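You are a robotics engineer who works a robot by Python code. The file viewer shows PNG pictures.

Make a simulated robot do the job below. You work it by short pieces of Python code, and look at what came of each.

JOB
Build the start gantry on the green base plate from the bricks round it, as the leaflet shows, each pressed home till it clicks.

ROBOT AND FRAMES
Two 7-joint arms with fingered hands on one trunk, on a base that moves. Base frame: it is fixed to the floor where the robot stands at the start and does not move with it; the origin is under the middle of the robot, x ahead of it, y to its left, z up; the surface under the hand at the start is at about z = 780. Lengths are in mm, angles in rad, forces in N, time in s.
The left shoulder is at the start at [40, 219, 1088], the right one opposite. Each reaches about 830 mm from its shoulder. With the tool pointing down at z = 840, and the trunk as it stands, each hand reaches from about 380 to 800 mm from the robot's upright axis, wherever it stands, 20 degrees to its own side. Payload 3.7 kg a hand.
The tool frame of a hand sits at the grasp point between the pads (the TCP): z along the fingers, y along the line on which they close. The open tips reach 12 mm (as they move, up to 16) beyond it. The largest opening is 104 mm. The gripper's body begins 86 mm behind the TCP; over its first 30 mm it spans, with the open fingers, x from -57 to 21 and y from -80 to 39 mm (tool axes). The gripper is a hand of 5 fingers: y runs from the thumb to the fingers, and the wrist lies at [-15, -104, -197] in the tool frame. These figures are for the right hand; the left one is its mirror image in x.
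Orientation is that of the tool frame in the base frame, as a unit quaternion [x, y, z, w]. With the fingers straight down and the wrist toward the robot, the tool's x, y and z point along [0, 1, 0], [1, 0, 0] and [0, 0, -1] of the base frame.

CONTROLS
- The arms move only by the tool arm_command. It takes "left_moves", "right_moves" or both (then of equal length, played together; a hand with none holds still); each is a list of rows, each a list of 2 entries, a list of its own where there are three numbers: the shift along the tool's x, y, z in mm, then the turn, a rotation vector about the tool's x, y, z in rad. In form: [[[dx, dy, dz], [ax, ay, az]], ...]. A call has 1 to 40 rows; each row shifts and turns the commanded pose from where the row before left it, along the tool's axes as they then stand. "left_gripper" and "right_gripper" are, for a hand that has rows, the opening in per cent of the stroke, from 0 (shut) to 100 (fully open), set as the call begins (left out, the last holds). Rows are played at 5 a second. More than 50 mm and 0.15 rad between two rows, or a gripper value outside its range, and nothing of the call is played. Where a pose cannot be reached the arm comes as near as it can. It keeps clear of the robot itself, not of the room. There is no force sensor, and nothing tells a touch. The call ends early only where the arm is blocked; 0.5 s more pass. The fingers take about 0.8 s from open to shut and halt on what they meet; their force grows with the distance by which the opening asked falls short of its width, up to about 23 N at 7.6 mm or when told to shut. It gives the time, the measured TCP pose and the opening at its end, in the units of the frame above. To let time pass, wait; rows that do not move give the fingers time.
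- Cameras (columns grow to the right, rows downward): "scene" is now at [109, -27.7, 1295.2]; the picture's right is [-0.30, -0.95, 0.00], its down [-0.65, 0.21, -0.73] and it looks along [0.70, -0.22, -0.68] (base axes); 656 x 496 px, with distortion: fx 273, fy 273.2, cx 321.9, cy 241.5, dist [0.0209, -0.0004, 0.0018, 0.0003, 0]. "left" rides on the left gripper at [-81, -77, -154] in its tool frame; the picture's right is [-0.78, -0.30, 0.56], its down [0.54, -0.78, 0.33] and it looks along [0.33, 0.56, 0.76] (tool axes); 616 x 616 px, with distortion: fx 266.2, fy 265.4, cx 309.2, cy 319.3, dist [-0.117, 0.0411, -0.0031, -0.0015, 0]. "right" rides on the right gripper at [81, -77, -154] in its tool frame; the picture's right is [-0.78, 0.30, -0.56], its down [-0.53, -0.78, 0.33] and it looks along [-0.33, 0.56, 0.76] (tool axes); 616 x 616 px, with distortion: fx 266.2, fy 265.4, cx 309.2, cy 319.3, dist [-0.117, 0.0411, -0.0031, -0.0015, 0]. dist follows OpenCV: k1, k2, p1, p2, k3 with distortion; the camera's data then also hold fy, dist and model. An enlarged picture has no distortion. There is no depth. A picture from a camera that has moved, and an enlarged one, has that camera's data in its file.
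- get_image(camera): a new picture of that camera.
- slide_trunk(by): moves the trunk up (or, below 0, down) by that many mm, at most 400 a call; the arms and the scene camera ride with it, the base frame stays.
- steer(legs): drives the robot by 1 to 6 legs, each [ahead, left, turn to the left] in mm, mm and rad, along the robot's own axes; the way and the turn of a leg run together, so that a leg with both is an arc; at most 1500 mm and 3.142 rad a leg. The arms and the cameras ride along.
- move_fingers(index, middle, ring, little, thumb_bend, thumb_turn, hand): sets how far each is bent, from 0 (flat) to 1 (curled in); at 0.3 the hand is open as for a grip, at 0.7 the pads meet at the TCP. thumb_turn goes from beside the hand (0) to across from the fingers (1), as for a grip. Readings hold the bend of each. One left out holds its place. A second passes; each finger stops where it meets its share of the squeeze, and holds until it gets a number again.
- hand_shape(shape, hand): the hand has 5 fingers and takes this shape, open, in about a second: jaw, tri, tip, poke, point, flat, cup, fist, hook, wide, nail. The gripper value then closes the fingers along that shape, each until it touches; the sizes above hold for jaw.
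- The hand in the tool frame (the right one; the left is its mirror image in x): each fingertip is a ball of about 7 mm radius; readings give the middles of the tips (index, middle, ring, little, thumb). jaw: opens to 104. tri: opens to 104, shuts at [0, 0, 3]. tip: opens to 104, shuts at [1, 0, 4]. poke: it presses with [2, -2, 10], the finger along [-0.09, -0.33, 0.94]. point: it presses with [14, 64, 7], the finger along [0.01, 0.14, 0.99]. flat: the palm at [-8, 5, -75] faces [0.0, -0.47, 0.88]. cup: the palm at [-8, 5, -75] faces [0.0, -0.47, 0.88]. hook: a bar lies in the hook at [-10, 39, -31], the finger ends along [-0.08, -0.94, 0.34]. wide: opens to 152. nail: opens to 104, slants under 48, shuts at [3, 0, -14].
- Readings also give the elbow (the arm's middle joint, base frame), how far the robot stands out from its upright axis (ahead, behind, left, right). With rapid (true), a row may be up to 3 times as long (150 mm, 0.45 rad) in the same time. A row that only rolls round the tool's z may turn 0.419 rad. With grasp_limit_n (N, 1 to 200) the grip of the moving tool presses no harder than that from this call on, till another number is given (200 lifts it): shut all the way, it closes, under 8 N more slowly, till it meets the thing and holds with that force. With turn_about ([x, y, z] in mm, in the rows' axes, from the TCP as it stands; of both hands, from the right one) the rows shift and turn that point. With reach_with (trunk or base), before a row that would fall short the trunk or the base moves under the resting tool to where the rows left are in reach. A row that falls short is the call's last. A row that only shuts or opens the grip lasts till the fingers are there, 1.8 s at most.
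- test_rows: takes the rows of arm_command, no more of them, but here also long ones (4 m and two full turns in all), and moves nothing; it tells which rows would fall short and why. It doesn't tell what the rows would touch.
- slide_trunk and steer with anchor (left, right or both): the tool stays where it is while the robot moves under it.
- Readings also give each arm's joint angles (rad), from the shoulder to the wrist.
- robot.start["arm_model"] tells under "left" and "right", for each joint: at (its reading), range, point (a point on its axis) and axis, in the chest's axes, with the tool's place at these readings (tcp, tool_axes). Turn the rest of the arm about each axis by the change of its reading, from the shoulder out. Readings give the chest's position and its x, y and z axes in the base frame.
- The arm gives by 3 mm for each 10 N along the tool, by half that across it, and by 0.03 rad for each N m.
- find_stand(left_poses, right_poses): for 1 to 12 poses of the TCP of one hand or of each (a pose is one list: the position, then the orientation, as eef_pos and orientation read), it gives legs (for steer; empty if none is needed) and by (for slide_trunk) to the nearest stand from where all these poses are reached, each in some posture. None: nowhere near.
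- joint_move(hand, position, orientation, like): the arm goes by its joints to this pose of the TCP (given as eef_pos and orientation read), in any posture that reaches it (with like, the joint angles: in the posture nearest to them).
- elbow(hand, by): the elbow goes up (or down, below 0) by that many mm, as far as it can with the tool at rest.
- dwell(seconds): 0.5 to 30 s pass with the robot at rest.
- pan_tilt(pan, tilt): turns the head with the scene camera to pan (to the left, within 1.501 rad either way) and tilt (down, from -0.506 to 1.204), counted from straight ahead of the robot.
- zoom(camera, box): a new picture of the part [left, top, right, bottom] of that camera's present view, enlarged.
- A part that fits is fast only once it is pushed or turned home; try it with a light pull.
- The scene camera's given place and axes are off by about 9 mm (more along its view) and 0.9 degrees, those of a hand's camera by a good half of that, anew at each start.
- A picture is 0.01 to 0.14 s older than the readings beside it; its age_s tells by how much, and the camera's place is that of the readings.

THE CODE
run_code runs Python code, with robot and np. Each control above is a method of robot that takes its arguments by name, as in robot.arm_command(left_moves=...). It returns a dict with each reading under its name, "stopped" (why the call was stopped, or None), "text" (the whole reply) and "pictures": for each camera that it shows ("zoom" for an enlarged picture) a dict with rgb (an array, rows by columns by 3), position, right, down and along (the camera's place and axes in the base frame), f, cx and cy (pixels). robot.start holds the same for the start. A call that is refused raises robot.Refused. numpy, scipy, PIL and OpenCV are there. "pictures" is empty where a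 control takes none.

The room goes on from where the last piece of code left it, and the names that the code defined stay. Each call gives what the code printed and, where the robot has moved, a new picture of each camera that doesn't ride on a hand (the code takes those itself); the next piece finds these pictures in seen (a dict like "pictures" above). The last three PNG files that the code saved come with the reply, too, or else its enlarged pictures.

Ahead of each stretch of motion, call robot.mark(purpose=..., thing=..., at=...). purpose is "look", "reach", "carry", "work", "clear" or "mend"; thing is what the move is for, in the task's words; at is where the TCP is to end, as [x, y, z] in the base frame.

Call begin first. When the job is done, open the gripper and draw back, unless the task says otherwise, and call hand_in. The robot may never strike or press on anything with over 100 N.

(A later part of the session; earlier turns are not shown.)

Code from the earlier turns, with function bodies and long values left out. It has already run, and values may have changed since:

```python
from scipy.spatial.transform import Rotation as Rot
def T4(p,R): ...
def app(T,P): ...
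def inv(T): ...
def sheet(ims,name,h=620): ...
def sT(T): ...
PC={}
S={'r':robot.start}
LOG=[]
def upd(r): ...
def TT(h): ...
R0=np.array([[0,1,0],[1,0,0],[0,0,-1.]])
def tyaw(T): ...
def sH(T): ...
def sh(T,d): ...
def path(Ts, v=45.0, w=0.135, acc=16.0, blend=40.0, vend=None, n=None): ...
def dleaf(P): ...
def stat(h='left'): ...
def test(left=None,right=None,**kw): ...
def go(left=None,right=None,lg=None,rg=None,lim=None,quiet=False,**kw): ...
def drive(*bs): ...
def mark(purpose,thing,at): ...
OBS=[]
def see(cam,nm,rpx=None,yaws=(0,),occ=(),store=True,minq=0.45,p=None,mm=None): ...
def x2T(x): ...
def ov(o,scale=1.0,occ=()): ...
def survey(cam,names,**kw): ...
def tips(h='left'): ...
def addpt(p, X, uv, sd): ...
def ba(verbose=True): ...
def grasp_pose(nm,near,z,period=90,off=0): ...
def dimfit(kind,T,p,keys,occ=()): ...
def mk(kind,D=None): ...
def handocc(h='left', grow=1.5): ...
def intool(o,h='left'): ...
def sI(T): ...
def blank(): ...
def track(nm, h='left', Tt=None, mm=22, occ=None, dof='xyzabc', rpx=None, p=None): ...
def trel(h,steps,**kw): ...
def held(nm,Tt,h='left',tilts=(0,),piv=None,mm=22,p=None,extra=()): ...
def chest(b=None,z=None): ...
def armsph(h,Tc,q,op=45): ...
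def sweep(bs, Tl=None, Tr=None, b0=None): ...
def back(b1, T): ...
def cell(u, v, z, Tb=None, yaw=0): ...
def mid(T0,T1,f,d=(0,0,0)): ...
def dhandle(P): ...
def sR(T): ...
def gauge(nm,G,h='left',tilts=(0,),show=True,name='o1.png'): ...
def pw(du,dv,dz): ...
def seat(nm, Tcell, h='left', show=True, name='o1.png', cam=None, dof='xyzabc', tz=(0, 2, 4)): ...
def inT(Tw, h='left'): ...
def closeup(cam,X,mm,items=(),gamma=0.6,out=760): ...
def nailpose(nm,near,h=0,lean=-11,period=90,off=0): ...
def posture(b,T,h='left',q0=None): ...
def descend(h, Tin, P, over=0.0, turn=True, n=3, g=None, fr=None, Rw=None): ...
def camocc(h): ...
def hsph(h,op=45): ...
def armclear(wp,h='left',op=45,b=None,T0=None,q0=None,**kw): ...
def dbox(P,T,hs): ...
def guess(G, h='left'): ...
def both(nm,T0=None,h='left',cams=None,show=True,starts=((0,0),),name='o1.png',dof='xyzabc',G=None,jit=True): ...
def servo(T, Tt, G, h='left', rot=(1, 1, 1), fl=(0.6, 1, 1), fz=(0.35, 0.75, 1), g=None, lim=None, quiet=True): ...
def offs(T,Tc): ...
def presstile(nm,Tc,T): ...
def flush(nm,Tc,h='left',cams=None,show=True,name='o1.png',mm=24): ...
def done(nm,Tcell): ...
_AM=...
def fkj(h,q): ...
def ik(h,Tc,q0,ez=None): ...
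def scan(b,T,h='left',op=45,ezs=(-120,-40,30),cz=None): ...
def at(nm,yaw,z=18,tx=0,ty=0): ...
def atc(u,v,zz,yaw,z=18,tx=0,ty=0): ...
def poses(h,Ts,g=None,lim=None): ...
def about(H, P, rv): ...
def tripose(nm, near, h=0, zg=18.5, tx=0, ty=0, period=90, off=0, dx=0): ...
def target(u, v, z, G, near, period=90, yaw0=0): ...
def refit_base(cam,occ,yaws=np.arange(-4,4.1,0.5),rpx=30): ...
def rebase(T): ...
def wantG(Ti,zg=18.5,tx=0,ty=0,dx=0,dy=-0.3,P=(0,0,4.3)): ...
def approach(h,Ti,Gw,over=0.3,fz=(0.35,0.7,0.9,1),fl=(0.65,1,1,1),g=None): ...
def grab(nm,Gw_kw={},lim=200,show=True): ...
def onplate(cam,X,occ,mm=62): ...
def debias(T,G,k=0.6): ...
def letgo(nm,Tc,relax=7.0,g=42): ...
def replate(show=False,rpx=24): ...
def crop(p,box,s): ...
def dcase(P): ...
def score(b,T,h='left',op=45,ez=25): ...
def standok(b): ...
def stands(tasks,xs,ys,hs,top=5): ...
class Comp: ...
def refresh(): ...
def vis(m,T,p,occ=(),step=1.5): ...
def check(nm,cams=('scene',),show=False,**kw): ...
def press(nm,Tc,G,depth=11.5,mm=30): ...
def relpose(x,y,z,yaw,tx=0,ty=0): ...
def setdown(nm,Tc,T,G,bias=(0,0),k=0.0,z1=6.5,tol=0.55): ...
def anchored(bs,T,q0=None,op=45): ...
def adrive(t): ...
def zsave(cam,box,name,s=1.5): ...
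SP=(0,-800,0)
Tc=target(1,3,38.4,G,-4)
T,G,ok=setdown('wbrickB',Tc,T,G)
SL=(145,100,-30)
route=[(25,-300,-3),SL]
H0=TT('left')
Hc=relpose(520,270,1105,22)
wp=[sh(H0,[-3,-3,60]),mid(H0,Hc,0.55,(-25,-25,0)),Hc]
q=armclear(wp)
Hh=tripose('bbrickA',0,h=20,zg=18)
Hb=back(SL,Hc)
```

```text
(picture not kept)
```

```python
print([round(float((dleaf(app(T,hsph('left')[:,:3]))-hsph('left')[:,3]).min())) for T in path([H0]+wp)])
mark('clear','white brick',Hc); go(left=wp,lg=45)
d,a=check('wbrickB',show=True,mm=40); replate(); assert abs(d[2])<0.5
mark('reach','black brick',tripose('bbrickA',0))
sweep(route); drive(*route); stat()
ims=survey('scene',['bbrickA','p6','yellow','orangeA','orangeB'],occ=[handocc(),camocc('left')])+survey('left',['bbrickA','p6'],occ=[handocc()])
sheet(ims,'o2.png',240)
```

```text
[12, 15, 21, 38, 48, 42, 37, 46, 55]
t 360.3 left [519.7 -539.0 1104.5] yaw 21.7 zdir(0.1 -0.2) w 47.1 q [1.869, 0.833, -1.26, 1.698, 1.216, -1.831, 1.103] elb [255.7, -358.7, 1162.7] base [-0.9, -807.5, -0.001] chest z 1086.5
wbrickB u 16.00 v 48.00 z 38.53 yaw -89.99 tilt(-0.10 0.22) q 0.92 [0.89] | 
   wbrickB: height 0.13 tilt 0.10 -0.22 | height only 0.03 (q 0.92)
plate [474.20 -636.14 780.49] yaw 86.13 tilt(0.00 0.00) 0.86 was [473.31 -635.50 780.49] yaw 85.91 tilt(0.00 0.00)
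{'left leaf': (50, (0, -765)), 'left wall': (135, (144, 100)), 'left handle': (134, (144, 100)), 'right leaf': (160, (43, -160)), 'legs': (36, (144, 100))}
base [145.8, 105.7, -0.511] t 365.8 out [580.0, 387.0, 513.0, 589.0]
t 365.8 left [724.5 80.5 1105.3] yaw -7.7 zdir(0.2 -0.0) w 47.1 q [1.869, 0.834, -1.26, 1.702, 1.216, -1.829, 1.103] elb [581.2, 367.8, 1159.0] base [145.8, 105.7, -0.511] chest z 1086.9
bbrickA scene [889.07 -63.14 777.76] yaw -0.17 tilt(-0.66 -0.30) 0.90
p6 scene [800.74 -23.45 779.68] yaw 91.07 tilt(-0.27 -0.05) 0.88
yellow scene [828.79 474.50 773.35] yaw 84.25 tilt(-0.22 -0.50) 0.85
orangeA scene [885.24 323.59 777.91] yaw -114.93 tilt(-0.25 0.87) 0.93
orangeB scene [988.36 380.12 775.80] yaw -14.25 tilt(-0.44 -0.23) 0.89
bbrickA left [885.11 -62.43 779.62] yaw -0.08 tilt(-0.57 -0.48) 0.90
p6 left [799.34 -23.61 779.85] yaw 90.85 tilt(-0.25 0.63) 0.77
at 366 s; pictures: scene, o1.png, o2.png
```

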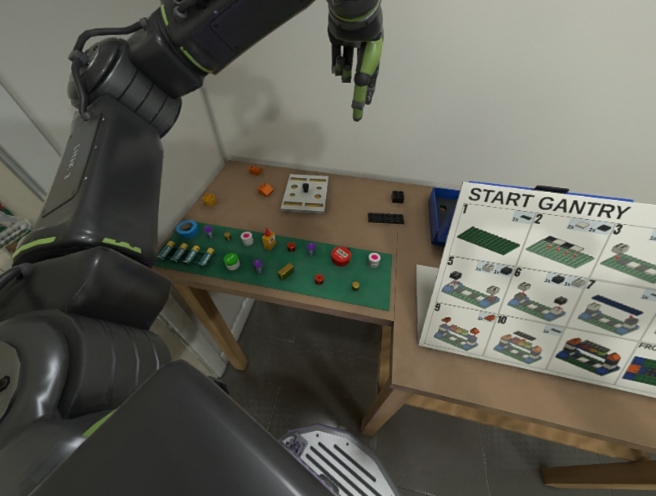

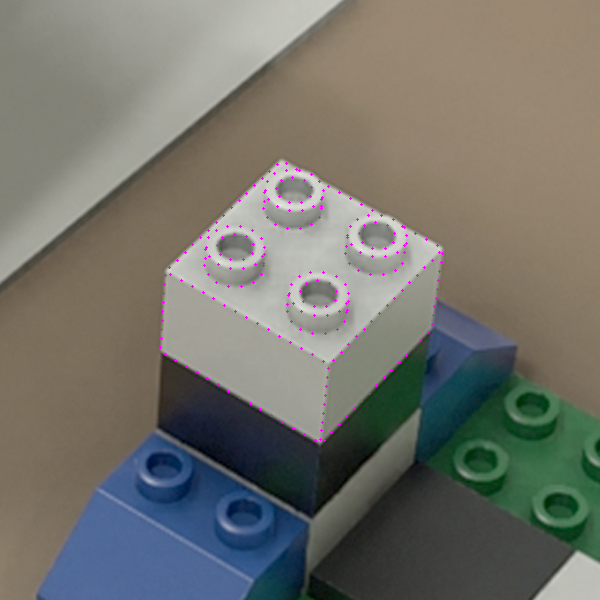

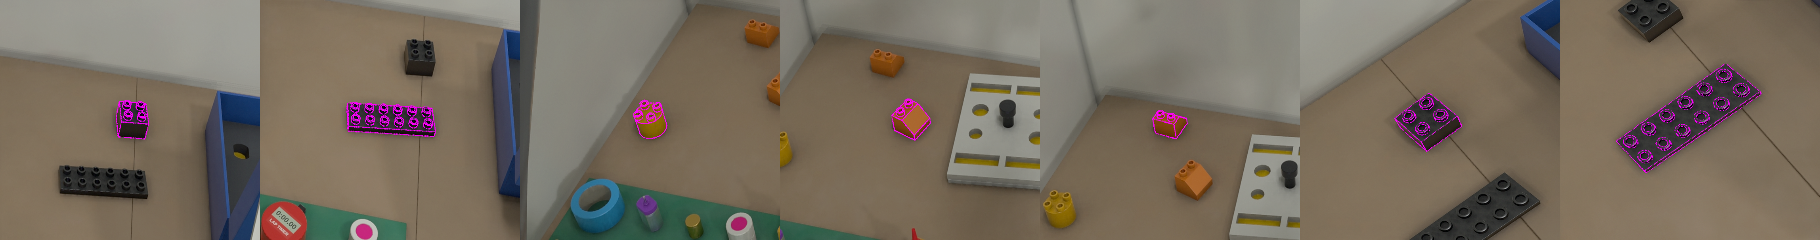

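```python
ba(False); refresh(); Hb=TT('left'); Hh=tripose('bbrickA',0,h=20,zg=18); wp=[mid(Hb,Hh,0.55,(35,10,30)),sh(Hh,[0,3,60]),Hh]; armclear(wp)
go(left=wp,lg=45,vend=10,blend=60)
G=grab('bbrickA',dict(zg=18.0),lim=14); stat()
H0=TT('left'); Tc=target(11,3,38.4,G,-4); Hp=sh(Tc,pw(0,0,12))@inv(G); print(sH(Hp))
for cp in [(470,200,1110,0),(500,220,1110,0)]:
  Hc=relpose(*cp); print(sH(Hc)); wp=[sh(H0,[0,0,70]),mid(H0,Hc,0.55,(50,25,110)),Hc]; q=armclear(wp); sweep([(25,-300,-3),SP],Tl=Hc)
  Hb=back(SP,Hc); print(sH(Hb)); armclear([sh(Hp,[0,0,70]),Hp],b=SP,T0=Hb,q0=q)
```

```text
{'hand leaf': (113, 8, 2), 'arm leaf': (90, 10, 4), 'hand wall': (50, 9, 12), 'hand case': (67, 10, 2), 'arm case': (74, 10, 6)} ik err 0.0 end elbow [ 581.72  167.56 1042.63] q [ 1.42  0.21 -1.47  0.59  0.89 -1.11  1.03]
t 368.7 left [884.9 -60.4 817.1] yaw -0.5 zdir(0.0 0.0) w 47.1 q [1.414, 0.227, -1.454, 0.607, 0.871, -1.107, 1.033] elb [581.2, 170.9, 1042.4] base [145.8, 105.9, -0.511] chest z 1088.6
hover in tool [-0.14 1.52 37.20] yaw 89.80 tilt(-0.04 0.03) 0.80
t 371.6 left [886.6 -60.8 798.0] yaw 0.0 zdir(-0.1 0.1) w 26.0 q [1.386, 0.188, -1.45, 0.527, 0.86, -1.061, 1.021] elb [573.2, 160.6, 1038.2] base [145.8, 105.9, -0.511] chest z 1088.6
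held  in tool [0.12 -1.67 17.00] yaw 89.93 tilt(-0.71 0.44) 0.78 [ -8.5  18.9   3.7   9.   19.2   4.7  -0.2 -22.3   2.5]
t 371.6 left [886.6 -60.8 798.0] yaw 0.0 zdir(-0.1 0.1) w 26.0 q [1.386, 0.188, -1.45, 0.527, 0.86, -1.061, 1.021] elb [573.2, 160.6, 1038.2] base [145.8, 105.9, -0.511] chest z 1088.6
[470.3 -716.0 854.2] yaw -3.9 zdir(0.4 -0.7)
[653.6 50.5 1110.0] yaw -29.3 zdir(0.0 0.0)
{'hand leaf': (113, 1, 2), 'arm leaf': (90, 0, 4), 'hand wall': (49, 0, 12), 'hand case': (67, 0, 2), 'arm case': (74, 0, 6)} ik err 0.0 end elbow [ 584.49  366.36 1157.18] q [ 1.84  0.83 -1.15  1.88  1.37 -1.77  0.97]
{'left leaf': (66, (52, -124)), 'left wall': (123, (145, 105)), 'left handle': (126, (145, 105)), 'right leaf': (165, (40, -176)), 'legs': (38, (145, 105))}
[470.0 -600.0 1110.0] yaw -0.0 zdir(0.0 0.0)
{'hand leaf': (117, 0, 24)} ik err 0.0 end elbow [ 299.76 -405.58 1041.79] q [ 1.38  0.65 -1.49  2.07  0.79 -1.45  1.37]
[689.5 53.3 1110.0] yaw -29.3 zdir(0.0 0.0)
{'hand leaf': (113, 1, 2), 'arm leaf': (90, 0, 4), 'hand wall': (49, 0, 12), 'hand case': (67, 0, 2), 'arm case': (74, 0, 6)} ik err 0.0 end elbow [ 585.13  366.71 1153.86] q [ 1.83  0.84 -1.17  1.77  1.34 -1.72  0.86]
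{'left leaf': (58, (40, -176)), 'left wall': (122, (145, 105)), 'left handle': (125, (145, 105)), 'right leaf': (165, (40, -176)), 'legs': (38, (145, 105))}
[500.0 -580.0 1110.0] yaw -0.0 zdir(0.0 0.0)
{'hand leaf': (91, 0, 24)} ik err 0.0 end elbow [ 299.74 -405.59 1041.64] q [ 1.38  0.65 -1.49  2.07  0.79 -1.46  1.37]
at 372 s; pictures: scene, o1.png
```

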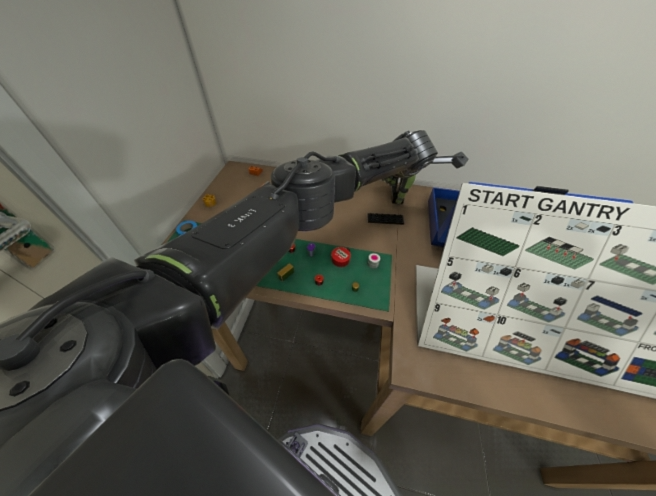

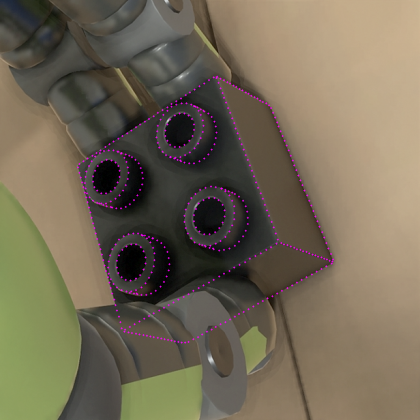

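```python
Hpick=nailpose('p12',75,lean=-12,period=180,off=90); print(sH(Hpick))
Gp=inv(Hpick)@PC['p12'][1]; Tp=target(6,3,57.6,Gp,-4,period=180); Hplace=Tp@inv(Gp); print(sH(Hplace))
Hred=tripose('red',23); Gr=wantG(np.eye(4)); Hredp=target(4,3,64,Gr,-4)@inv(Gr); print(sH(Hred),sH(Hredp))
HL=sh(Hplace,pw(-80,0,5)); HR=sh(Hplace,pw(80,0,5))
stands([Hp,Hpick,Hplace,HL,HR,Hred,Hredp],range(20,221,40),range(-1100,-859,40),(0,10,20,30,40),top=8)
print()
stands([Hp,Hpick,Hplace,HL,HR],range(20,221,40),range(-1100,-859,40),(0,10,20,30),top=8)
```

```text
[733.6 -567.6 775.6] yaw 74.5 zdir(11.5 -3.2)
[474.4 -637.9 839.7] yaw -3.9 zdir(-0.8 -11.9)
[363.7 -680.9 798.8] yaw 23.4 zdir(0.0 0.0) [476.7 -604.2 869.2] yaw -3.9 zdir(0.0 0.0)
(3, (180, -1060, 30), 31, [59, 6, 104, 102, 78, 3, 117])
(3, (100, -1100, 0), 76, [51, 3, 124, 102, 73, 3, 116])
(-4, (60, -1060, 0), 111, [2, 7, 122, 102, 77, -4, 114])
(-5, (60, -860, 10), 52, [62, -5, 72, 94, 63, 4, 67])
(-8, (140, -1100, 10), 39, [3, 2, 122, 102, 70, -8, 113])
(-10, (140, -1060, 20), 47, [57, 6, 79, 80, 75, -10, 105])
(-11, (20, -860, 0), 88, [63, -11, 74, 68, 64, 4, 69])
(-16, (100, -940, 20), 66, [59, -16])

(29, (140, -1100, 0), 81, [30, 29, 106, 102, 53])
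(27, (180, -1100, 10), 44, [27, 39, 103, 102, 50])
(26, (220, -1060, 30), 36, [35, 26, 86, 91, 55])
(24, (180, -1060, 20), 52, [32, 24, 30, 36, 51])
(19, (220, -1020, 30), 68, [19, 45, 79, 91, 37])
(18, (180, -1020, 20), 83, [18, 42, 47, 34, 34])
(11, (180, -1100, 0), 86, [11, 42, 90, 102, 35])
(11, (140, -1060, 0), 121, [11, 42, 80, 102, 31])
at 372 s; pictures: none, as the robot has not moved
```

```python
for b in [(146,-989,18),(130,-1020,12),(110,-960,15),(140,-1040,20)]:
    print(b,round(standok(b)))
    for H in (Hp,Hpick,Hplace,HL,HR,Hred,Hredp): scan(b,H,ezs=(-80,-20))
print(_AM['left']['range'])
```

```text
(146, -989, 18) 74
   rel 393 159 yaw -22 reach 265 hand 164(18) | ez  -80 e0 j4:0.13 arm 194 | ez  -20 e0 j4:0.13 arm 199
   rel 689 219 yaw 56 reach 563 hand 127(0) | ez  -80 e0 j6:0.70 arm 66 | ez  -20 e0 j3:0.56 arm 68
   rel 421 232 yaw -22 reach 328 hand 68(7) | ez  -80 e0 j4:0.37 arm 124 | ez  -20 e0 j4:0.37 arm 124
   rel 451 307 yaw -22 reach 384 hand -6(7) | ez  -80 e0 j4:0.60 arm 102 | ez  -20 e0 j4:0.60 arm 102
   rel 391 158 yaw -22 reach 283 hand 148(7) | ez  -80 e0 j4:0.20 arm 177 | ez  -20 e0 j4:0.20 arm 177
   rel 302 226 yaw 5 reach 230 hand 152(20) | ez   -4 e39 j4:0.01 arm 219 | ez   14 e39 j4:0.01 arm 219
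   rel 433 264 yaw -22 reach 319 hand 53(18) | ez  -80 e0 j4:0.34 arm 143 | ez  -20 e0 j4:0.34 arm 143
(130, -1020, 12) 109
   rel 396 227 yaw -16 reach 268 hand 164(18) | ez  -80 e0 j4:0.15 arm 204 | ez  -20 e0 j4:0.15 arm 206
   rel 684 317 yaw 62 reach 563 hand 127(0) | ez  -80 e0 j6:0.74 arm 74 | ez  -20 e0 j3:0.57 arm 75
   rel 416 302 yaw -16 reach 341 hand 68(7) | ez  -80 e0 j4:0.42 arm 124 | ez  -20 e0 j4:0.42 arm 124
   rel 438 379 yaw -16 reach 400 hand -6(7) | ez  -80 e0 j4:0.67 arm 102 | ez  -20 e0 j4:0.67 arm 102
   rel 394 225 yaw -16 reach 289 hand 148(7) | ez  -80 e0 j4:0.22 arm 177 | ez  -20 e0 j4:0.22 arm 177
   rel 299 283 yaw 11 reach 230 hand 152(20) | ez  -21 e33 j4:0.01 arm 228 | ez   -6 e33 j4:0.01 arm 228
   rel 426 335 yaw -16 reach 331 hand 53(18) | ez  -80 e0 j4:0.38 arm 143 | ez  -20 e0 j4:0.38 arm 143
(110, -960, 15) 74
   rel 411 142 yaw -19 reach 281 hand 164(18) | ez  -80 e0 j4:0.19 arm 185 | ez  -20 e0 j4:0.19 arm 191
   rel 704 218 yaw 59 reach 581 hand 127(0) | ez  -80 e0 j2:0.66 arm 70 | ez  -20 e0 j3:0.47 arm 73
   rel 435 217 yaw -19 reach 332 hand 68(7) | ez  -80 e0 j4:0.39 arm 124 | ez  -20 e0 j4:0.39 arm 124
   rel 461 293 yaw -19 reach 381 hand -6(7) | ez  -80 e0 j4:0.58 arm 102 | ez  -20 e0 j4:0.58 arm 102
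   rel 409 141 yaw -19 reach 295 hand 148(7) | ez  -80 e0 j4:0.24 arm 173 | ez  -20 e0 j4:0.24 arm 175
   rel 317 204 yaw 8 reach 230 hand 152(20) | ez   -7 e28 j4:0.01 arm 217 | ez   18 e28 j4:0.01 arm 219
   rel 446 249 yaw -19 reach 323 hand 53(18) | ez  -80 e0 j4:0.35 arm 143 | ez  -20 e0 j4:0.35 arm 143
(140, -1040, 20) 67
   rel 421 192 yaw -24 reach 297 hand 164(18) | ez  -80 e0 j4:0.25 arm 209 | ez  -20 e0 j4:0.25 arm 210
   rel 719 241 yaw 54 reach 588 hand 127(0) | ez  -80 e0 j4:0.65 arm 98 | ez  -20 e0 j3:0.40 arm 101
   rel 452 264 yaw -24 reach 371 hand 68(7) | ez  -80 e0 j4:0.54 arm 124 | ez  -20 e0 j4:0.54 arm 124
   rel 484 337 yaw -24 reach 431 hand -6(7) | ez  -80 e0 j4:0.80 arm 102 | ez  -20 e0 j4:0.80 arm 102
   rel 419 190 yaw -24 reach 319 hand 148(7) | ez  -80 e0 j4:0.33 arm 177 | ez  -20 e0 j4:0.34 arm 177
   rel 333 261 yaw 3 reach 230 hand 152(20) | ez  -47 e13 j4:0.02 arm 254 | ez  -10 e11 j4:0.01 arm 257
   rel 465 294 yaw -24 reach 362 hand 53(18) | ez  -80 e0 j4:0.51 arm 143 | ez  -20 e0 j4:0.51 arm 143
[[-1.15  2.97]
 [-0.4   2.57]
 [-2.57  2.57]
 [ 0.03  2.51]
 [-2.86  2.86]
 [-2.01  2.01]
 [-3.    3.  ]]
at 372 s; pictures: none, as the robot has not moved
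```

```python
SQ=(140,-1030,18); print(standok(SQ))
for H in (Hp,Hpick,Hplace): scan(SQ,H,ezs=(-80,-20))
route=[(25,-300,-3),(25,-860,5),SQ]
Hc=relpose(460,200,1110,-10); print(sH(Hc)); wp=[sh(H0,[0,0,70]),mid(H0,Hc,0.55,(40,25,90)),Hc]; q=armclear(wp); sweep(route,Tl=Hc)
Hb=back(SQ,Hc); print(sH(Hb)); armclear([sh(Hp,[0,0,70]),Hp],b=SQ,T0=Hb,q0=q)
```

```text
82.39793432687617
   rel 411 197 yaw -22 reach 285 hand 164(18) | ez  -80 e0 j4:0.21 arm 206 | ez  -20 e0 j4:0.21 arm 208
   rel 707 256 yaw 56 reach 578 hand 127(0) | ez  -80 e0 j2:0.74 arm 87 | ez  -20 e0 j3:0.49 arm 89
   rel 439 270 yaw -22 reach 358 hand 68(7) | ez  -80 e0 j4:0.49 arm 124 | ez  -20 e0 j4:0.49 arm 124
[644.8 55.4 1110.0] yaw -39.3 zdir(0.0 0.0)
{'hand leaf': (112, 2, 2), 'arm leaf': (90, 0, 4), 'hand wall': (49, 0, 12), 'arm wall': (110, 12, 13), 'arm handle': (114, 12, 12), 'hand case': (67, 0, 2), 'arm case': (74, 0, 6)} ik err 0.0 end elbow [ 580.68  381.79 1151.65] q [ 1.83  0.89 -1.13  1.9   1.45 -1.69  0.81]
{'left leaf': (71, (57, -107)), 'left wall': (107, (145, 105)), 'left handle': (114, (145, 105)), 'right leaf': (165, (40, -176)), 'right wall': (168, (140, -1030)), 'legs': (38, (145, 105))}
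[515.7 -697.6 1110.0] yaw 8.0 zdir(0.0 0.0)
{} ik err 0.0 end elbow [ 146.28 -496.61 1048.97] q [ 1.24  1.18 -1.36  2.31  0.96 -1.1   0.84]
at 372 s; pictures: none, as the robot has not moved
```

```python
mark('carry','black brick',Tc@inv(G))
go(left=wp,lim=14)
o=held('bbrickA',G); G=intool(o); print(sI(G),o['q']); assert o['q']>0.6
sweep(route); drive(*route); replate()
Tc=target(11,3,38.4,G,-4); Hp=sh(Tc,pw(0,0,12))@inv(G); wp=[sh(Hp,[0,0,70]),Hp]; armclear(wp); test(left=wp)
ims=survey('scene',['p12','green','red'],occ=[handocc(),camocc('left')]); sheet(ims,'o2.png',300)
```

```text
t 374.7 left [645.8 58.1 1111.0] yaw -39.6 zdir(-0.1 -0.0) w 25.3 q [1.847, 0.899, -1.147, 1.89, 1.461, -1.679, 0.792] elb [577.0, 388.6, 1153.9] base [145.8, 105.9, -0.511] chest z 1088.8
in tool [0.28 -1.24 17.44] yaw 91.38 tilt(-0.28 0.04) 0.7788314206372304
{'left leaf': (73, (52, -124)), 'left wall': (106, (145, 105)), 'left handle': (112, (145, 105)), 'right leaf': (164, (44, -159)), 'right wall': (168, (140, -1030)), 'legs': (38, (145, 105))}
base [132.6, -1028.7, 0.307] t 382.1 out [524.0, 386.0, 529.0, 588.0]
plate [474.46 -636.39 780.34] yaw 86.14 tilt(0.00 0.00) 0.88 was [474.20 -636.14 780.34] yaw 86.13 tilt(0.00 0.00)
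{} ik err 0.0 end elbow [ 151.07 -496.18 1050.36] q [ 1.28  1.16 -1.39  2.29  0.95 -1.13  0.88]
left 8 rows leaflet 157 (row 2, part 20) wall 342
every row is in reach
left fingertips at the last pose, as now bent (base frame): [[488.0, -725.0, 852.0], [489.0, -707.0, 852.0], [466.0, -690.0, 922.0], [466.0, -678.0, 927.0], [448.0, -715.0, 853.0]]
p12 scene [732.91 -566.93 778.82] yaw 164.40 tilt(-0.17 -0.05) 0.92
green scene [667.78 -427.97 777.70] yaw 16.50 tilt(-0.55 -0.97) 0.94
red scene [363.51 -681.28 779.43] yaw 23.38 tilt(-0.02 0.41) 0.86
at 382 s; pictures: scene, o2.png
```

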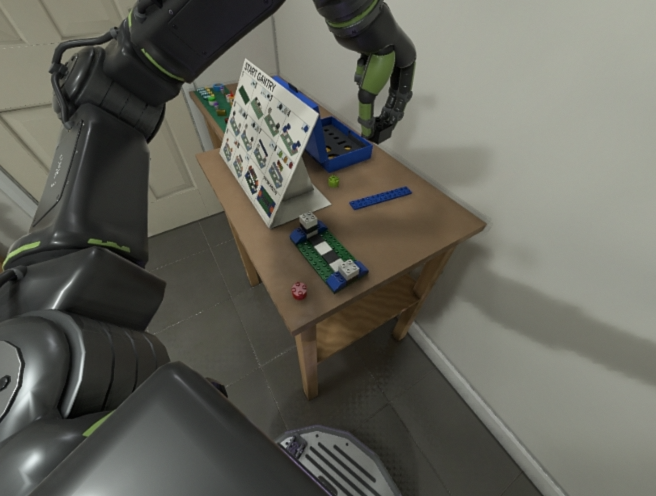

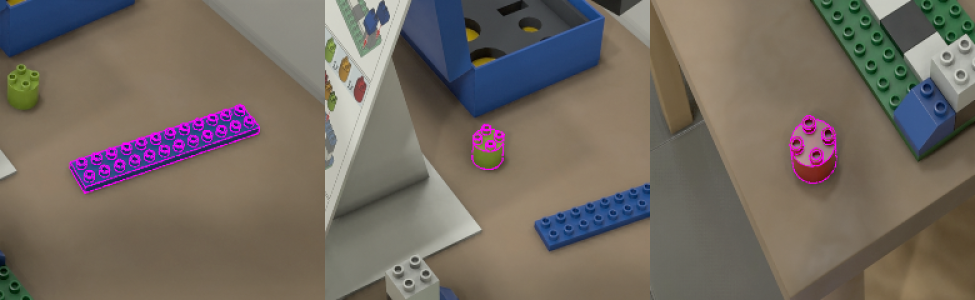

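```python
go(left=wp,vend=9)
T,R,G,ps=both('bbrickA',G=G); print(offs(T,Tc),S['q'])
```

```text
t 384.3 left [468.4 -716.3 855.8] yaw -2.4 zdir(0.4 -0.3) w 25.4 q [1.279, 1.173, -1.374, 2.314, 0.953, -1.14, 0.883] elb [147.2, -495.7, 1049.1] base [132.6, -1028.7, 0.307] chest z 1086.5
bbrickA u 177.13 v 45.21 z 51.90 yaw -88.41 tilt(-0.35 -0.28) q 0.74 [0.78, 0.87] | in tool [0.18 -1.44 17.08] yaw 89.86 tilt(-0.62 0.57)
(array([-2.79, -1.13, 13.5 ]), array([0.36, 0.28, 1.59])) 0.7388320965210313
at 384 s; pictures: scene, o1.png
```

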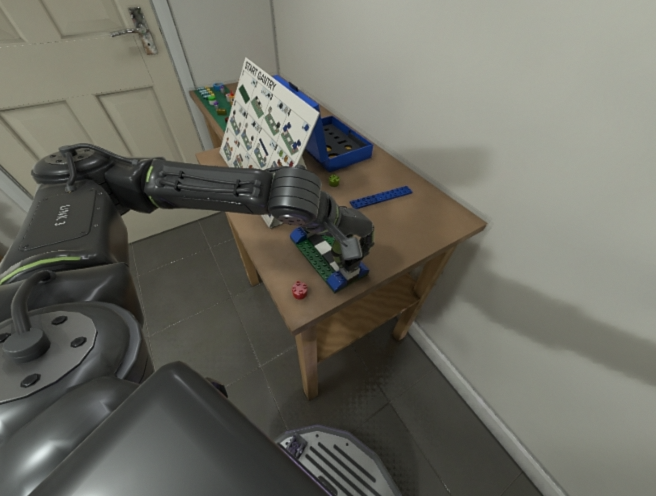

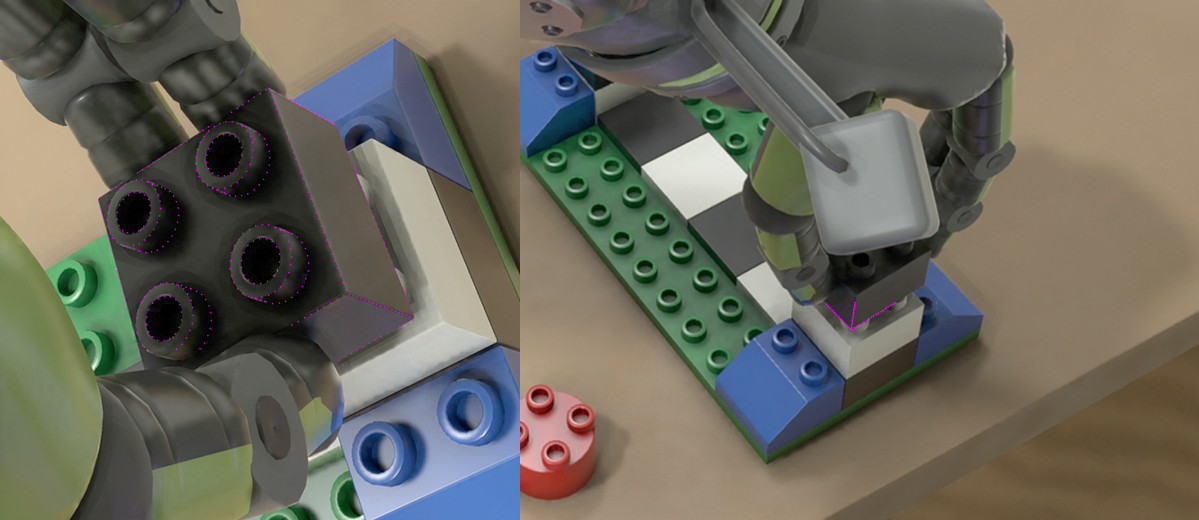

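```python
T,G,ok=setdown('bbrickA',Tc,T,G); print(ok)
if ok: d,a=press('bbrickA',Tc,G,depth=12)
```

```text
bbrickA u 175.47 v 48.99 z 45.53 yaw -89.99 tilt(-0.08 0.08) q 0.72 [0.78, 0.88] | in tool [0.15 -1.47 17.00] yaw 89.94 tilt(-0.61 0.54)
   off [0.99 0.53 7.13] [ 0.08 -0.08  0.01]
bbrickA u 176.07 v 48.04 z 41.81 yaw -89.94 tilt(-0.15 0.14) q 0.76 [0.78, 0.88] | in tool [0.21 -1.38 16.83] yaw 89.97 tilt(-0.74 0.51)
   off [ 0.04 -0.07  3.41] [ 0.15 -0.14  0.06] plate [474.21 -636.64 780.55] yaw 86.15 tilt(0.00 0.00)
True
t 387.6 left [471.6 -715.6 841.0] yaw -3.8 zdir(1.2 -0.4) w 24.9 q [1.232, 1.176, -1.388, 2.292, 0.906, -1.075, 0.859] elb [146.6, -493.7, 1045.6] base [132.5, -1028.7, 0.307] chest z 1086.6
bbrickA u 176.00 v 48.00 z 38.25 yaw -90.00 tilt(-0.10 -0.04) q 0.71 [0.75, 0.87] | in tool [0.51 -1.70 15.62] yaw 90.10 tilt(-0.55 1.22)
   bbrickA: height -0.15 tilt 0.10 0.04 | height only -0.18 (q 0.67)
   went down 3.8 [ -7.6  18.2   3.6   8.2  18.5   2.9   1.2 -22.4   2.7]
at 388 s; pictures: scene, o1.png
```

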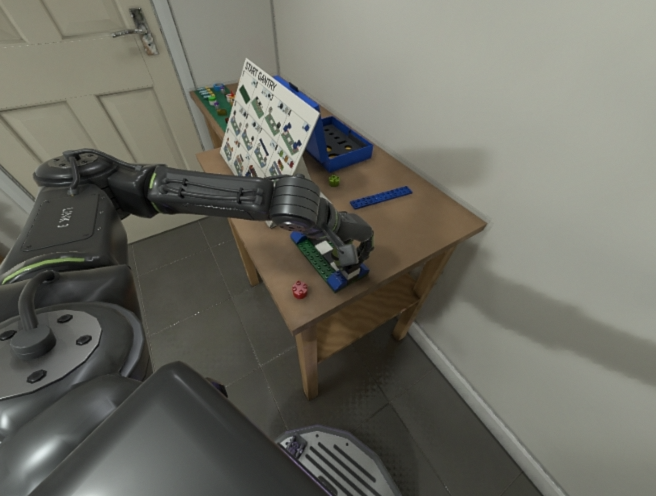

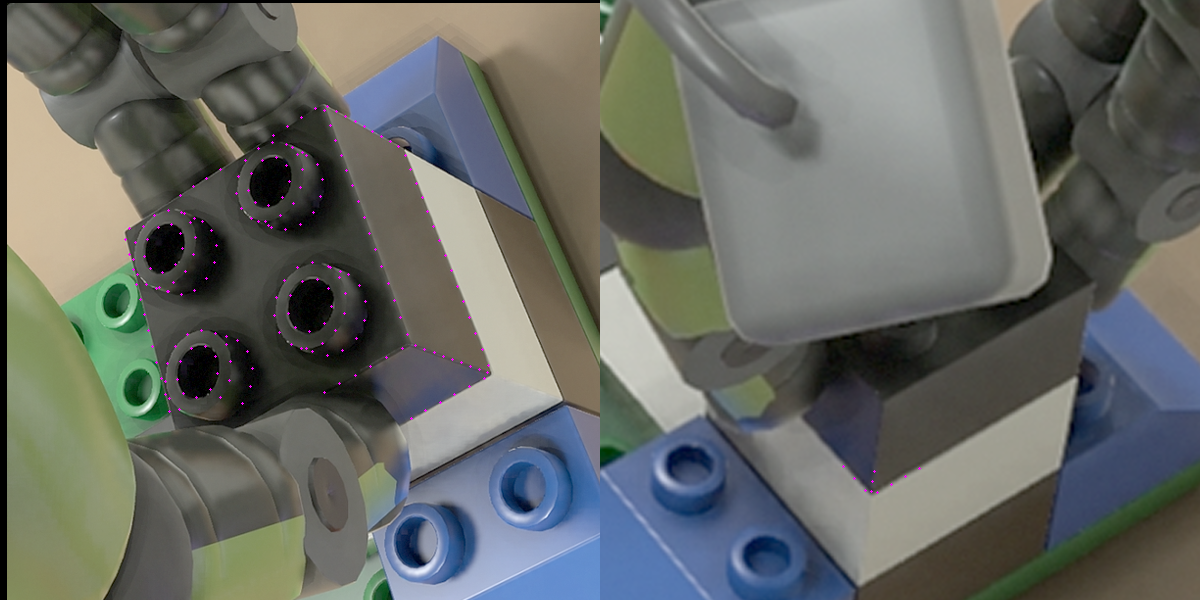

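```python
for i,r in enumerate(LOG):
    if r.get('left_shape')=='nail':
        H=T4(r['left_eef_pos'],Rot.from_quat(r['left_orientation']).as_matrix()); t=np.array(r['left_fingertips']); W=app(H,t)
        R=Rot.from_euler('z',np.radians(tyaw(H))).as_matrix()@R0; rv=np.degrees(Rot.from_matrix(R.T@H[:3,:3]).as_rotvec())
        print(i,'%.0f'%r['t'],np.round(H[:3,3]),'yaw %.0f lean %.1f %.1f'%(tyaw(H),rv[0],rv[1]),'w',r['left_gripper_width'],'idx',t[0],'mid',t[1],'th',t[4],'z',np.round(W[[0,1,4],2]-780.4,1))
```

```text
4.] yaw -22 lean -0.1 0.1 w 26.1 idx [ -1.7  20.6 -13.6] mid [  9.3  -3.  -57.8] th [ -1.4 -21.7 -14.7] z [27.7 71.9 28.8]
15 24 [ 628.  -84. 1092.] yaw 24 lean 0.3 -10.5 w 26.1 idx [ -1.7  20.6 -13.6] mid [  9.3  -3.  -57.8] th [ -1.4 -21.7 -14.7] z [325.3 366.9 326.5]
16 31 [ 453. -602. 1091.] yaw 86 lean 0.2 -10.5 w 24.8 idx [ -3.1  19.7 -12.9] mid [  9.3  -3.  -57.8] th [ -1.4 -21.7 -14.7] z [323.5 365.5 325.1]
17 33 [ 474. -565.  799.] yaw 87 lean -2.4 -11.4 w 24.8 idx [ -3.1  19.7 -12.9] mid [  9.3  -3.  -57.8] th [ -1.4 -21.7 -14.7] z [32.8 73.3 32.5]
18 34 [ 476. -564.  788.] yaw 87 lean -2.4 -11.4 w 24.8 idx [ -3.1  19.7 -12.9] mid [  9.3  -3.  -57.8] th [ -1.4 -21.7 -14.7] z [21.5 62.  21.2]
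19 34 [ 476. -565.  787.] yaw 87 lean -2.4 -11.4 w 25.1 idx [ -3.1  19.7 -12.9] mid [  9.3  -3.  -57.8] th [ -1.4 -21.7 -14.7] z [20.9 61.4 20.6]
20 36 [ 476. -564.  786.] yaw 87 lean -2.4 -11.5 w 25.2 idx [ -1.9  19.8 -13.3] mid [  9.3  -3.  -57.8] th [ -1.4 -21.7 -14.7] z [20.1 60.5 19.7]
21 37 [ 475. -566.  797.] yaw 87 lean -2.5 -11.4 w 40.1 idx [ -1.   25.7 -14.2] mid [  9.5  -4.6 -48.3] th [ -1.8 -27.  -14.6] z [31.8 61.8 30.1]
22 40 [ 475. -566.  797.] yaw 87 lean -2.5 -11.4 w 0.1 idx [ -5.6   3.1 -12.9] mid [  9.5  -4.6 -48.3] th [ -2.1  -6.6 -14.8] z [30.5 61.8 31.2]
23 41 [ 475. -565.  786.] yaw 87 lean -2.5 -11.5 w 0.1 idx [ -5.    3.6 -14.6] mid [  8.4  -2.4 -59.5] th [ -2.1  -7.2 -15.9] z [21.4 62.5 21.7]
24 42 [ 476. -564.  785.] yaw 87 lean -2.5 -11.6 w 0.1 idx [ -4.4   2.7 -14.2] mid [  8.4  -2.4 -59.5] th [ -2.1  -7.2 -15.9] z [19.2 60.7 20. ]
25 42 [ 476. -564.  784.] yaw 87 lean -2.5 -11.8 w 0.1 idx [ -4.4   2.7 -14.2] mid [  8.4  -2.4 -59.5] th [ -2.1  -7.2 -15.9] z [18.8 60.3 19.6]
26 44 [ 470. -573.  829.] yaw 87 lean -2.4 -11.4 w 0.1 idx [ -4.5   2.3 -14.7] mid [  8.4  -2.4 -59.5] th [ -2.6  -6.8 -14.6] z [ 64.  105.1  63.1]
27 47 [ 369. -441. 1090.] yaw 3 lean -0.2 -11.1 w 41.0 idx [ -1.2  27.1 -13.2] mid [  9.6  -2.6 -47.3] th [ -1.9 -28.  -14.8] z [322.4 353.6 323.9]
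28 52 [ 681.   62. 1088.] yaw -45 lean -0.3 -11.2 w 41.0 idx [ -1.2  27.1 -13.2] mid [  9.6  -2.6 -47.3] th [ -1.9 -28.  -14.8] z [321.4 352.6 322.8]
29 54 [783.  73. 787.] yaw -46 lean 0.2 -10.9 w 41.0 idx [ -1.2  27.1 -13.2] mid [  9.6  -2.6 -47.3] th [ -1.9 -28.  -14.8] z [20.  51.5 21.9]
30 55 [787.  74. 774.] yaw -46 lean 0.3 -11.0 w 41.0 idx [ -0.5  27.2 -13.9] mid [  9.6  -2.6 -47.3] th [ -1.9 -28.  -14.8] z [ 6.7 37.7  8.1]
31 57 [787.  75. 774.] yaw -46 lean 0.2 -10.9 w 26.5 idx [ -1.6  20.5 -13.6] mid [  7.8  -3.8 -52.4] th [ -1.7 -22.3 -14.8] z [ 7.  43.4  8.3]
32 58 [789.  74. 795.] yaw -46 lean 0.2 -10.9 w 26.2 idx [ -1.   20.2 -12.7] mid [  8.6  -2.6 -57.4] th [ -1.7 -22.3 -14.8] z [27.3 69.4 29.6]
33 60 [ 629.  -11. 1085.] yaw -17 lean -0.2 -13.0 w 26.1 idx [ -1.   20.2 -12.7] mid [  8.6  -2.6 -57.4] th [ -1.7 -22.3 -14.8] z [317.2 358.5 319.2]
34 64 [ 498. -615. 1085.] yaw -3 lean -0.5 -13.0 w 25.5 idx [ -1.   20.2 -12.7] mid [  8.6  -2.6 -57.4] th [ -2.9 -21.8 -15.1] z [317.4 358.6 319.8]
35 67 [ 474. -600.  790.] yaw -4 lean 0.3 -14.8 w 25.7 idx [ -1.   20.2 -12.7] mid [  8.6  -2.6 -57.4] th [ -2.9 -21.8 -15.1] z [21.9 62.8 25. ]
36 68 [ 476. -599.  788.] yaw -4 lean 0.3 -14.8 w 25.7 idx [ -1.   20.2 -12.7] mid [  8.6  -2.6 -57.4] th [ -2.9 -21.8 -15.1] z [19.7 60.6 22.8]
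37 69 [ 476. -599.  785.] yaw -4 lean 0.3 -14.8 w 25.7 idx [ -1.   20.2 -12.7] mid [  8.6  -2.6 -57.4] th [ -2.9 -21.8 -15.1] z [17.3 58.2 20.4]
38 71 [ 475. -601.  795.] yaw -4 lean 0.3 -14.8 w 39.5 idx [ -0.9  26.  -13.1] mid [  8.3  -2.7 -47.1] th [ -1.3 -27.7 -14.9] z [27.6 58.3 29.8]
39 74 [ 476. -599.  784.] yaw -4 lean -0.2 -14.7 w 0.0 idx [ -5.4   3.2 -15.1] mid [  7.3  -2.4 -57.5] th [ -1.4  -6.1 -17.1] z [19.6 57.3 20.5]
40 77 [ 538. -537. 1079.] yaw -9 lean 0.7 -6.2 w 40.9 idx [ -1.9  27.7 -13.3] mid [  9.2  -3.5 -47.1] th [ -1.6 -29.3 -15.4] z [312.  344.8 314.7]
41 82 [ 770.   28. 1079.] yaw -46 lean 0.7 -6.1 w 40.9 idx [ -1.9  27.7 -13.3] mid [  9.2  -3.5 -47.1] th [ -1.6 -29.3 -15.4] z [312.  344.8 314.8]
42 85 [939. 313. 855.] yaw -47 lean -0.3 -6.0 w 40.9 idx [ -1.9  27.7 -13.3] mid [  9.2  -3.5 -47.1] th [ -1.6 -29.3 -15.4] z [ 88.  120.3  89.7]
43 86 [959. 317. 788.] yaw -47 lean 0.4 -6.1 w 40.9 idx [ -1.9  27.7 -13.3] mid [  9.2  -3.5 -47.1] th [ -1.6 -29.3 -15.4] z [20.6 53.3 23.1]
44 88 [961. 318. 774.] yaw -47 lean 0.3 -6.2 w 40.9 idx [ -1.9  27.7 -13.3] mid [  9.2  -3.5 -47.1] th [ -1.6 -29.3 -15.4] z [ 6.6 39.2  9. ]
45 89 [960. 319. 774.] yaw -47 lean 0.3 -6.2 w 28.4 idx [ -3.2  19.9 -14. ] mid [  9.1  -2.9 -49.2] th [ -2.1 -24.2 -15.1] z [ 7.4 41.3  8.7]
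46 90 [955. 318. 795.] yaw -47 lean 0.3 -6.2 w 26.2 idx [ -2.4  19.7 -13.8] mid [  8.1  -2.  -57.4] th [ -2.7 -22.  -15.6] z [28.9 71.2 30.9]
47 94 [ 718.  -30. 1086.] yaw -40 lean 1.4 -9.5 w 26.1 idx [ -2.4  19.7 -13.8] mid [  8.1  -2.  -57.4] th [ -2.7 -22.  -15.6] z [319.  360.8 321.9]
48 99 [ 537. -616. 1085.] yaw -2 lean 1.1 -9.6 w 25.7 idx [ -2.4  19.7 -13.8] mid [  8.1  -2.  -57.4] th [ -2.7 -22.  -15.6] z [318.5 360.2 321.2]
49 102 [ 473. -631.  795.] yaw -4 lean -0.5 -12.7 w 25.8 idx [ -2.4  19.7 -13.8] mid [  8.1  -2.  -57.4] th [ -2.7 -22.  -15.6] z [29.2 69.2 30.6]
50 103 [ 475. -630.  789.] yaw -3 lean 1.0 -14.4 w 25.8 idx [ -2.4  19.7 -13.8] mid [  8.1  -2.  -57.4] th [ -2.7 -22.  -15.6] z [21.8 61.8 24.4]
51 104 [ 475. -630.  787.] yaw -3 lean 1.0 -14.4 w 25.8 idx [ -2.4  19.7 -13.8] mid [  8.1  -2.  -57.4] th [ -2.7 -22.  -15.6] z [20.1 60.1 22.6]
52 106 [ 474. -632.  798.] yaw -3 lean 1.0 -14.3 w 38.2 idx [ -1.4  26.7 -12.9] mid [  8.7  -4.  -47.8] th [ -0.8 -27.5 -15.6] z [30.2 62.  33.6]
53 109 [ 475. -632.  784.] yaw -3 lean 0.5 -14.4 w 0.1 idx [ -5.    3.1 -15.1] mid [  8.5  -2.7 -56.6] th [ -2.1  -7.3 -16.4] z [19.4 56.3 20.1]
54 110 [ 475. -632.  784.] yaw -3 lean 0.4 -14.5 w 0.1 idx [ -5.    3.1 -15.1] mid [  8.9  -2.9 -58.7] th [ -2.1  -7.3 -16.4] z [19.1 57.9 19.8]
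55 112 [ 533. -516. 1092.] yaw -29 lean 0.5 -14.5 w 42.2 idx [ -1.4  28.  -13.7] mid [  8.9  -3.7 -46.4] th [  0.1 -28.9 -15.5] z [324.6 353.9 326.4]
56 116 [ 668.   38. 1091.] yaw -45 lean 0.5 -14.5 w 42.2 idx [ -1.4  28.  -13.7] mid [  8.9  -3.7 -46.4] th [  0.1 -28.9 -15.5] z [324.4 353.7 326.3]
57 119 [712. -52. 786.] yaw -44 lean 0.0 -13.8 w 42.2 idx [ -1.4  28.  -13.7] mid [  8.9  -3.7 -46.4] th [  0.1 -28.9 -15.5] z [19.  48.3 20.4]
58 120 [712. -56. 774.] yaw -44 lean 0.0 -13.8 w 42.2 idx [ -1.4  28.  -13.7] mid [  8.9  -3.7 -46.4] th [  0.1 -28.9 -15.5] z [ 6.7 36.   8.1]
59 122 [712. -56. 774.] yaw -44 lean 0.0 -13.8 w 26.2 idx [ -1.7  18.7 -13.4] mid [  8.7  -4.1 -53.2] th [ -2.8 -23.1 -15.5] z [ 6.9 43.1  9.2]
60 123 [711. -53. 795.] yaw -44 lean -0.0 -13.7 w 25.7 idx [ -1.7  18.7 -13.4] mid [  9.3  -3.3 -57. ] th [ -1.8 -23.4 -14. ] z [28.2 68.  28.8]
61 125 [ 590.  -13. 1088.] yaw -35 lean 0.9 -16.2 w 25.7 idx [ -1.7  18.7 -13.4] mid [  9.3  -3.3 -57. ] th [ -1.8 -23.4 -14. ] z [320.4 359.6 321.7]
62 131 [ 525. -645. 1088.] yaw -2 lean 0.9 -16.4 w 25.7 idx [ -1.7  18.7 -13.4] mid [  9.3  -3.3 -57. ] th [ -1.8 -23.4 -14. ] z [320.4 359.5 321.7]
63 135 [ 470. -666.  794.] yaw -2 lean 1.8 -24.1 w 25.6 idx [ -1.7  18.7 -13.4] mid [  9.3  -3.3 -57. ] th [ -1.1 -22.2 -14.2] z [26.1 62.1 27.9]
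64 136 [ 473. -666.  789.] yaw -2 lean 1.8 -24.2 w 25.6 idx [ -1.7  18.7 -13.4] mid [  9.3  -3.3 -57. ] th [ -1.1 -22.2 -14.2] z [20.6 56.6 22.4]
65 136 [ 472. -664.  786.] yaw -3 lean 1.7 -24.3 w 25.6 idx [ -1.7  18.7 -13.4] mid [  9.3  -3.3 -57. ] th [ -1.1 -22.2 -14.2] z [17.6 53.4 19.2]
66 138 [ 473. -663.  796.] yaw -3 lean 1.7 -15.2 w 38.1 idx [ -0.4  26.6 -13.9] mid [  8.9  -3.8 -47.6] th [ -1.2 -27.  -15. ] z [28.1 59.1 31. ]
67 142 [ 475. -663.  784.] yaw -3 lean 0.9 -15.1 w 0.1 idx [ -5.9   1.9 -15.3] mid [  8.   -2.8 -58.2] th [ -2.5  -7.5 -16.7] z [20.1 57.9 20.7]
68 144 [ 763. -743.  883.] yaw 1 lean 1.0 0.0 w 0.1 idx [ -4.9   2.2 -13.7] mid [  7.8  -2.  -58.5] th [ -1.7  -5.3 -16.4] z [116.4 161.2 119.2]
at 388 s; pictures: none, as the robot has not moved
```

```python
letgo('bbrickA',Tc,relax=8,g=42)
H0=TT('left'); Hn=nailpose('p12',75,h=75,lean=-12,period=180,off=90); wp=[sh(H0,[0,0,55]),mid(H0,Hn,0.5,(0,-15,70)),Hn]; print(sH(Hn)); armclear(wp); 
mark('reach','long blue plate',nailpose('p12',75,lean=-12,period=180,off=90))
go(left=wp,lg=60,blend=40)
d,a=check('bbrickA',show=True,mm=40); replate()
ims=survey('scene',['p12','green'],occ=[handocc(),camocc('left')])+survey('left',['p12','green'],occ=[handocc()]); sheet(ims,'o2.png',300)
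```

```text
[733.6 -567.6 850.6] yaw 74.5 zdir(11.5 -3.2)
{'hand leaf': (92, 7, 18), 'arm leaf': (84, 12, 4)} ik err 0.0 end elbow [ 359.88 -626.5  1037.9 ] q [ 1.39  0.37 -1.33  0.86  0.69 -1.36  1.59]
t 392.7 left [734.3 -568.3 851.4] yaw 74.6 zdir(11.2 -3.3) w 60.1 q [1.396, 0.379, -1.34, 0.876, 0.707, -1.361, 1.602] elb [359.9, -623.0, 1039.6] base [132.6, -1028.7, 0.307] chest z 1088.4
bbrickA u 176.00 v 48.00 z 38.32 yaw -89.99 tilt(-0.24 -0.32) q 0.87 [0.87] | 
   bbrickA: height -0.08 tilt 0.24 0.32 | height only -0.09 (q 0.85)
plate [474.09 -636.36 780.34] yaw 86.10 tilt(0.00 0.00) 0.88 was [474.20 -636.14 780.34] yaw 86.13 tilt(0.00 0.00)
p12 scene [732.54 -566.75 778.83] yaw 164.37 tilt(-0.26 -0.15) 0.92
green scene [680.39 -422.03 769.83] yaw 15.07 tilt(-5.10 -16.67) 0.74
p12 left [733.21 -566.82 780.82] yaw 164.46 tilt(0.01 0.27) 0.89
green left [668.28 -432.86 784.21] yaw 17.83 tilt(-0.19 -1.52) 0.30
at 393 s; pictures: scene, o1.png, o2.png
```

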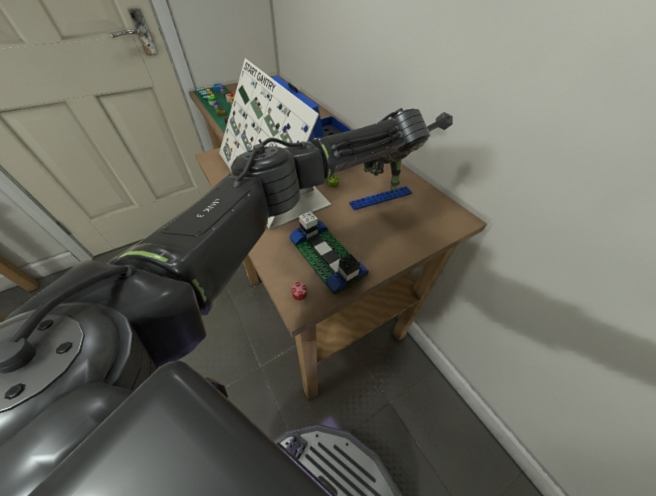

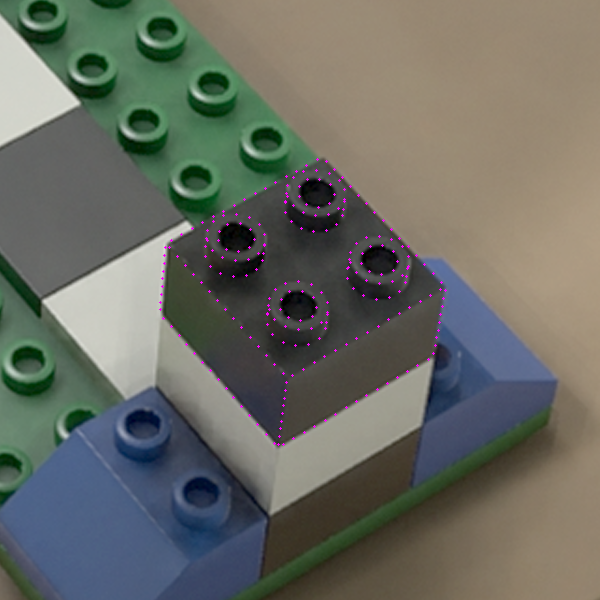

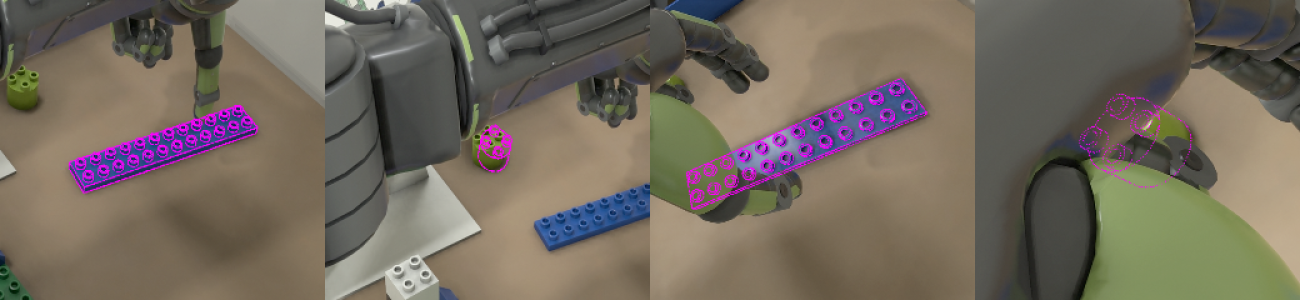

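```python
OBS[:]=[o for o in OBS if not(o['nm']=='green' and o['stop']==len(LOG))]
ba(False); refresh(); print(sT(PC['p12'][1]),sT(PC['green'][1]),sT(PC['base'][1]))
upd(robot.hand_shape(shape='nail',hand='left')); stat()
Hh=nailpose('p12',75,h=13,lean=-12,period=180,off=90)
go(left=[Hh],lg=40,v=22,vend=7)
print(tips()[[0,1,4]].ravel())
o=track('p12'); Ti=intool(o); print(sI(Ti),o['q']); sheet([ov(o,1.0)],'o1.png',620)
o2=see('scene','p12',occ=[handocc(),camocc('left')],store=False); print(sT(o2['T']),sT(o['T']))
```

```text
[731.98 -567.40 780.37] yaw 164.51 tilt(0.00 0.00) [665.96 -430.34 780.37] yaw 16.51 tilt(0.00 0.00) [474.20 -636.14 780.34] yaw 86.13 tilt(0.00 0.00)
t 393.6 left [734.1 -568.3 851.1] yaw 74.5 zdir(11.2 -3.2) w 100.3 q [1.395, 0.38, -1.342, 0.878, 0.705, -1.361, 1.604] elb [358.2, -621.7, 1038.4] base [132.6, -1028.7, 0.307] chest z 1088.4
t 395.1 left [734.5 -566.6 785.6] yaw 74.5 zdir(11.2 -3.2) w 41.5 q [1.295, 0.342, -1.346, 0.792, 0.649, -1.246, 1.634] elb [362.7, -633.9, 1011.4] base [132.6, -1028.7, 0.307] chest z 1088.4
[ -1.   27.3 -13.8   8.4  -4.2 -47.2  -0.5 -27.8 -15.9]
in tool [2.47 -1.39 5.13] yaw -0.05 tilt(-11.80 -0.21) 0.8713910107697643
[733.39 -566.29 778.31] yaw 164.33 tilt(-0.36 -0.36) [732.81 -566.79 780.79] yaw 164.56 tilt(0.07 -0.16)
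at 395 s; pictures: scene, o1.png
```

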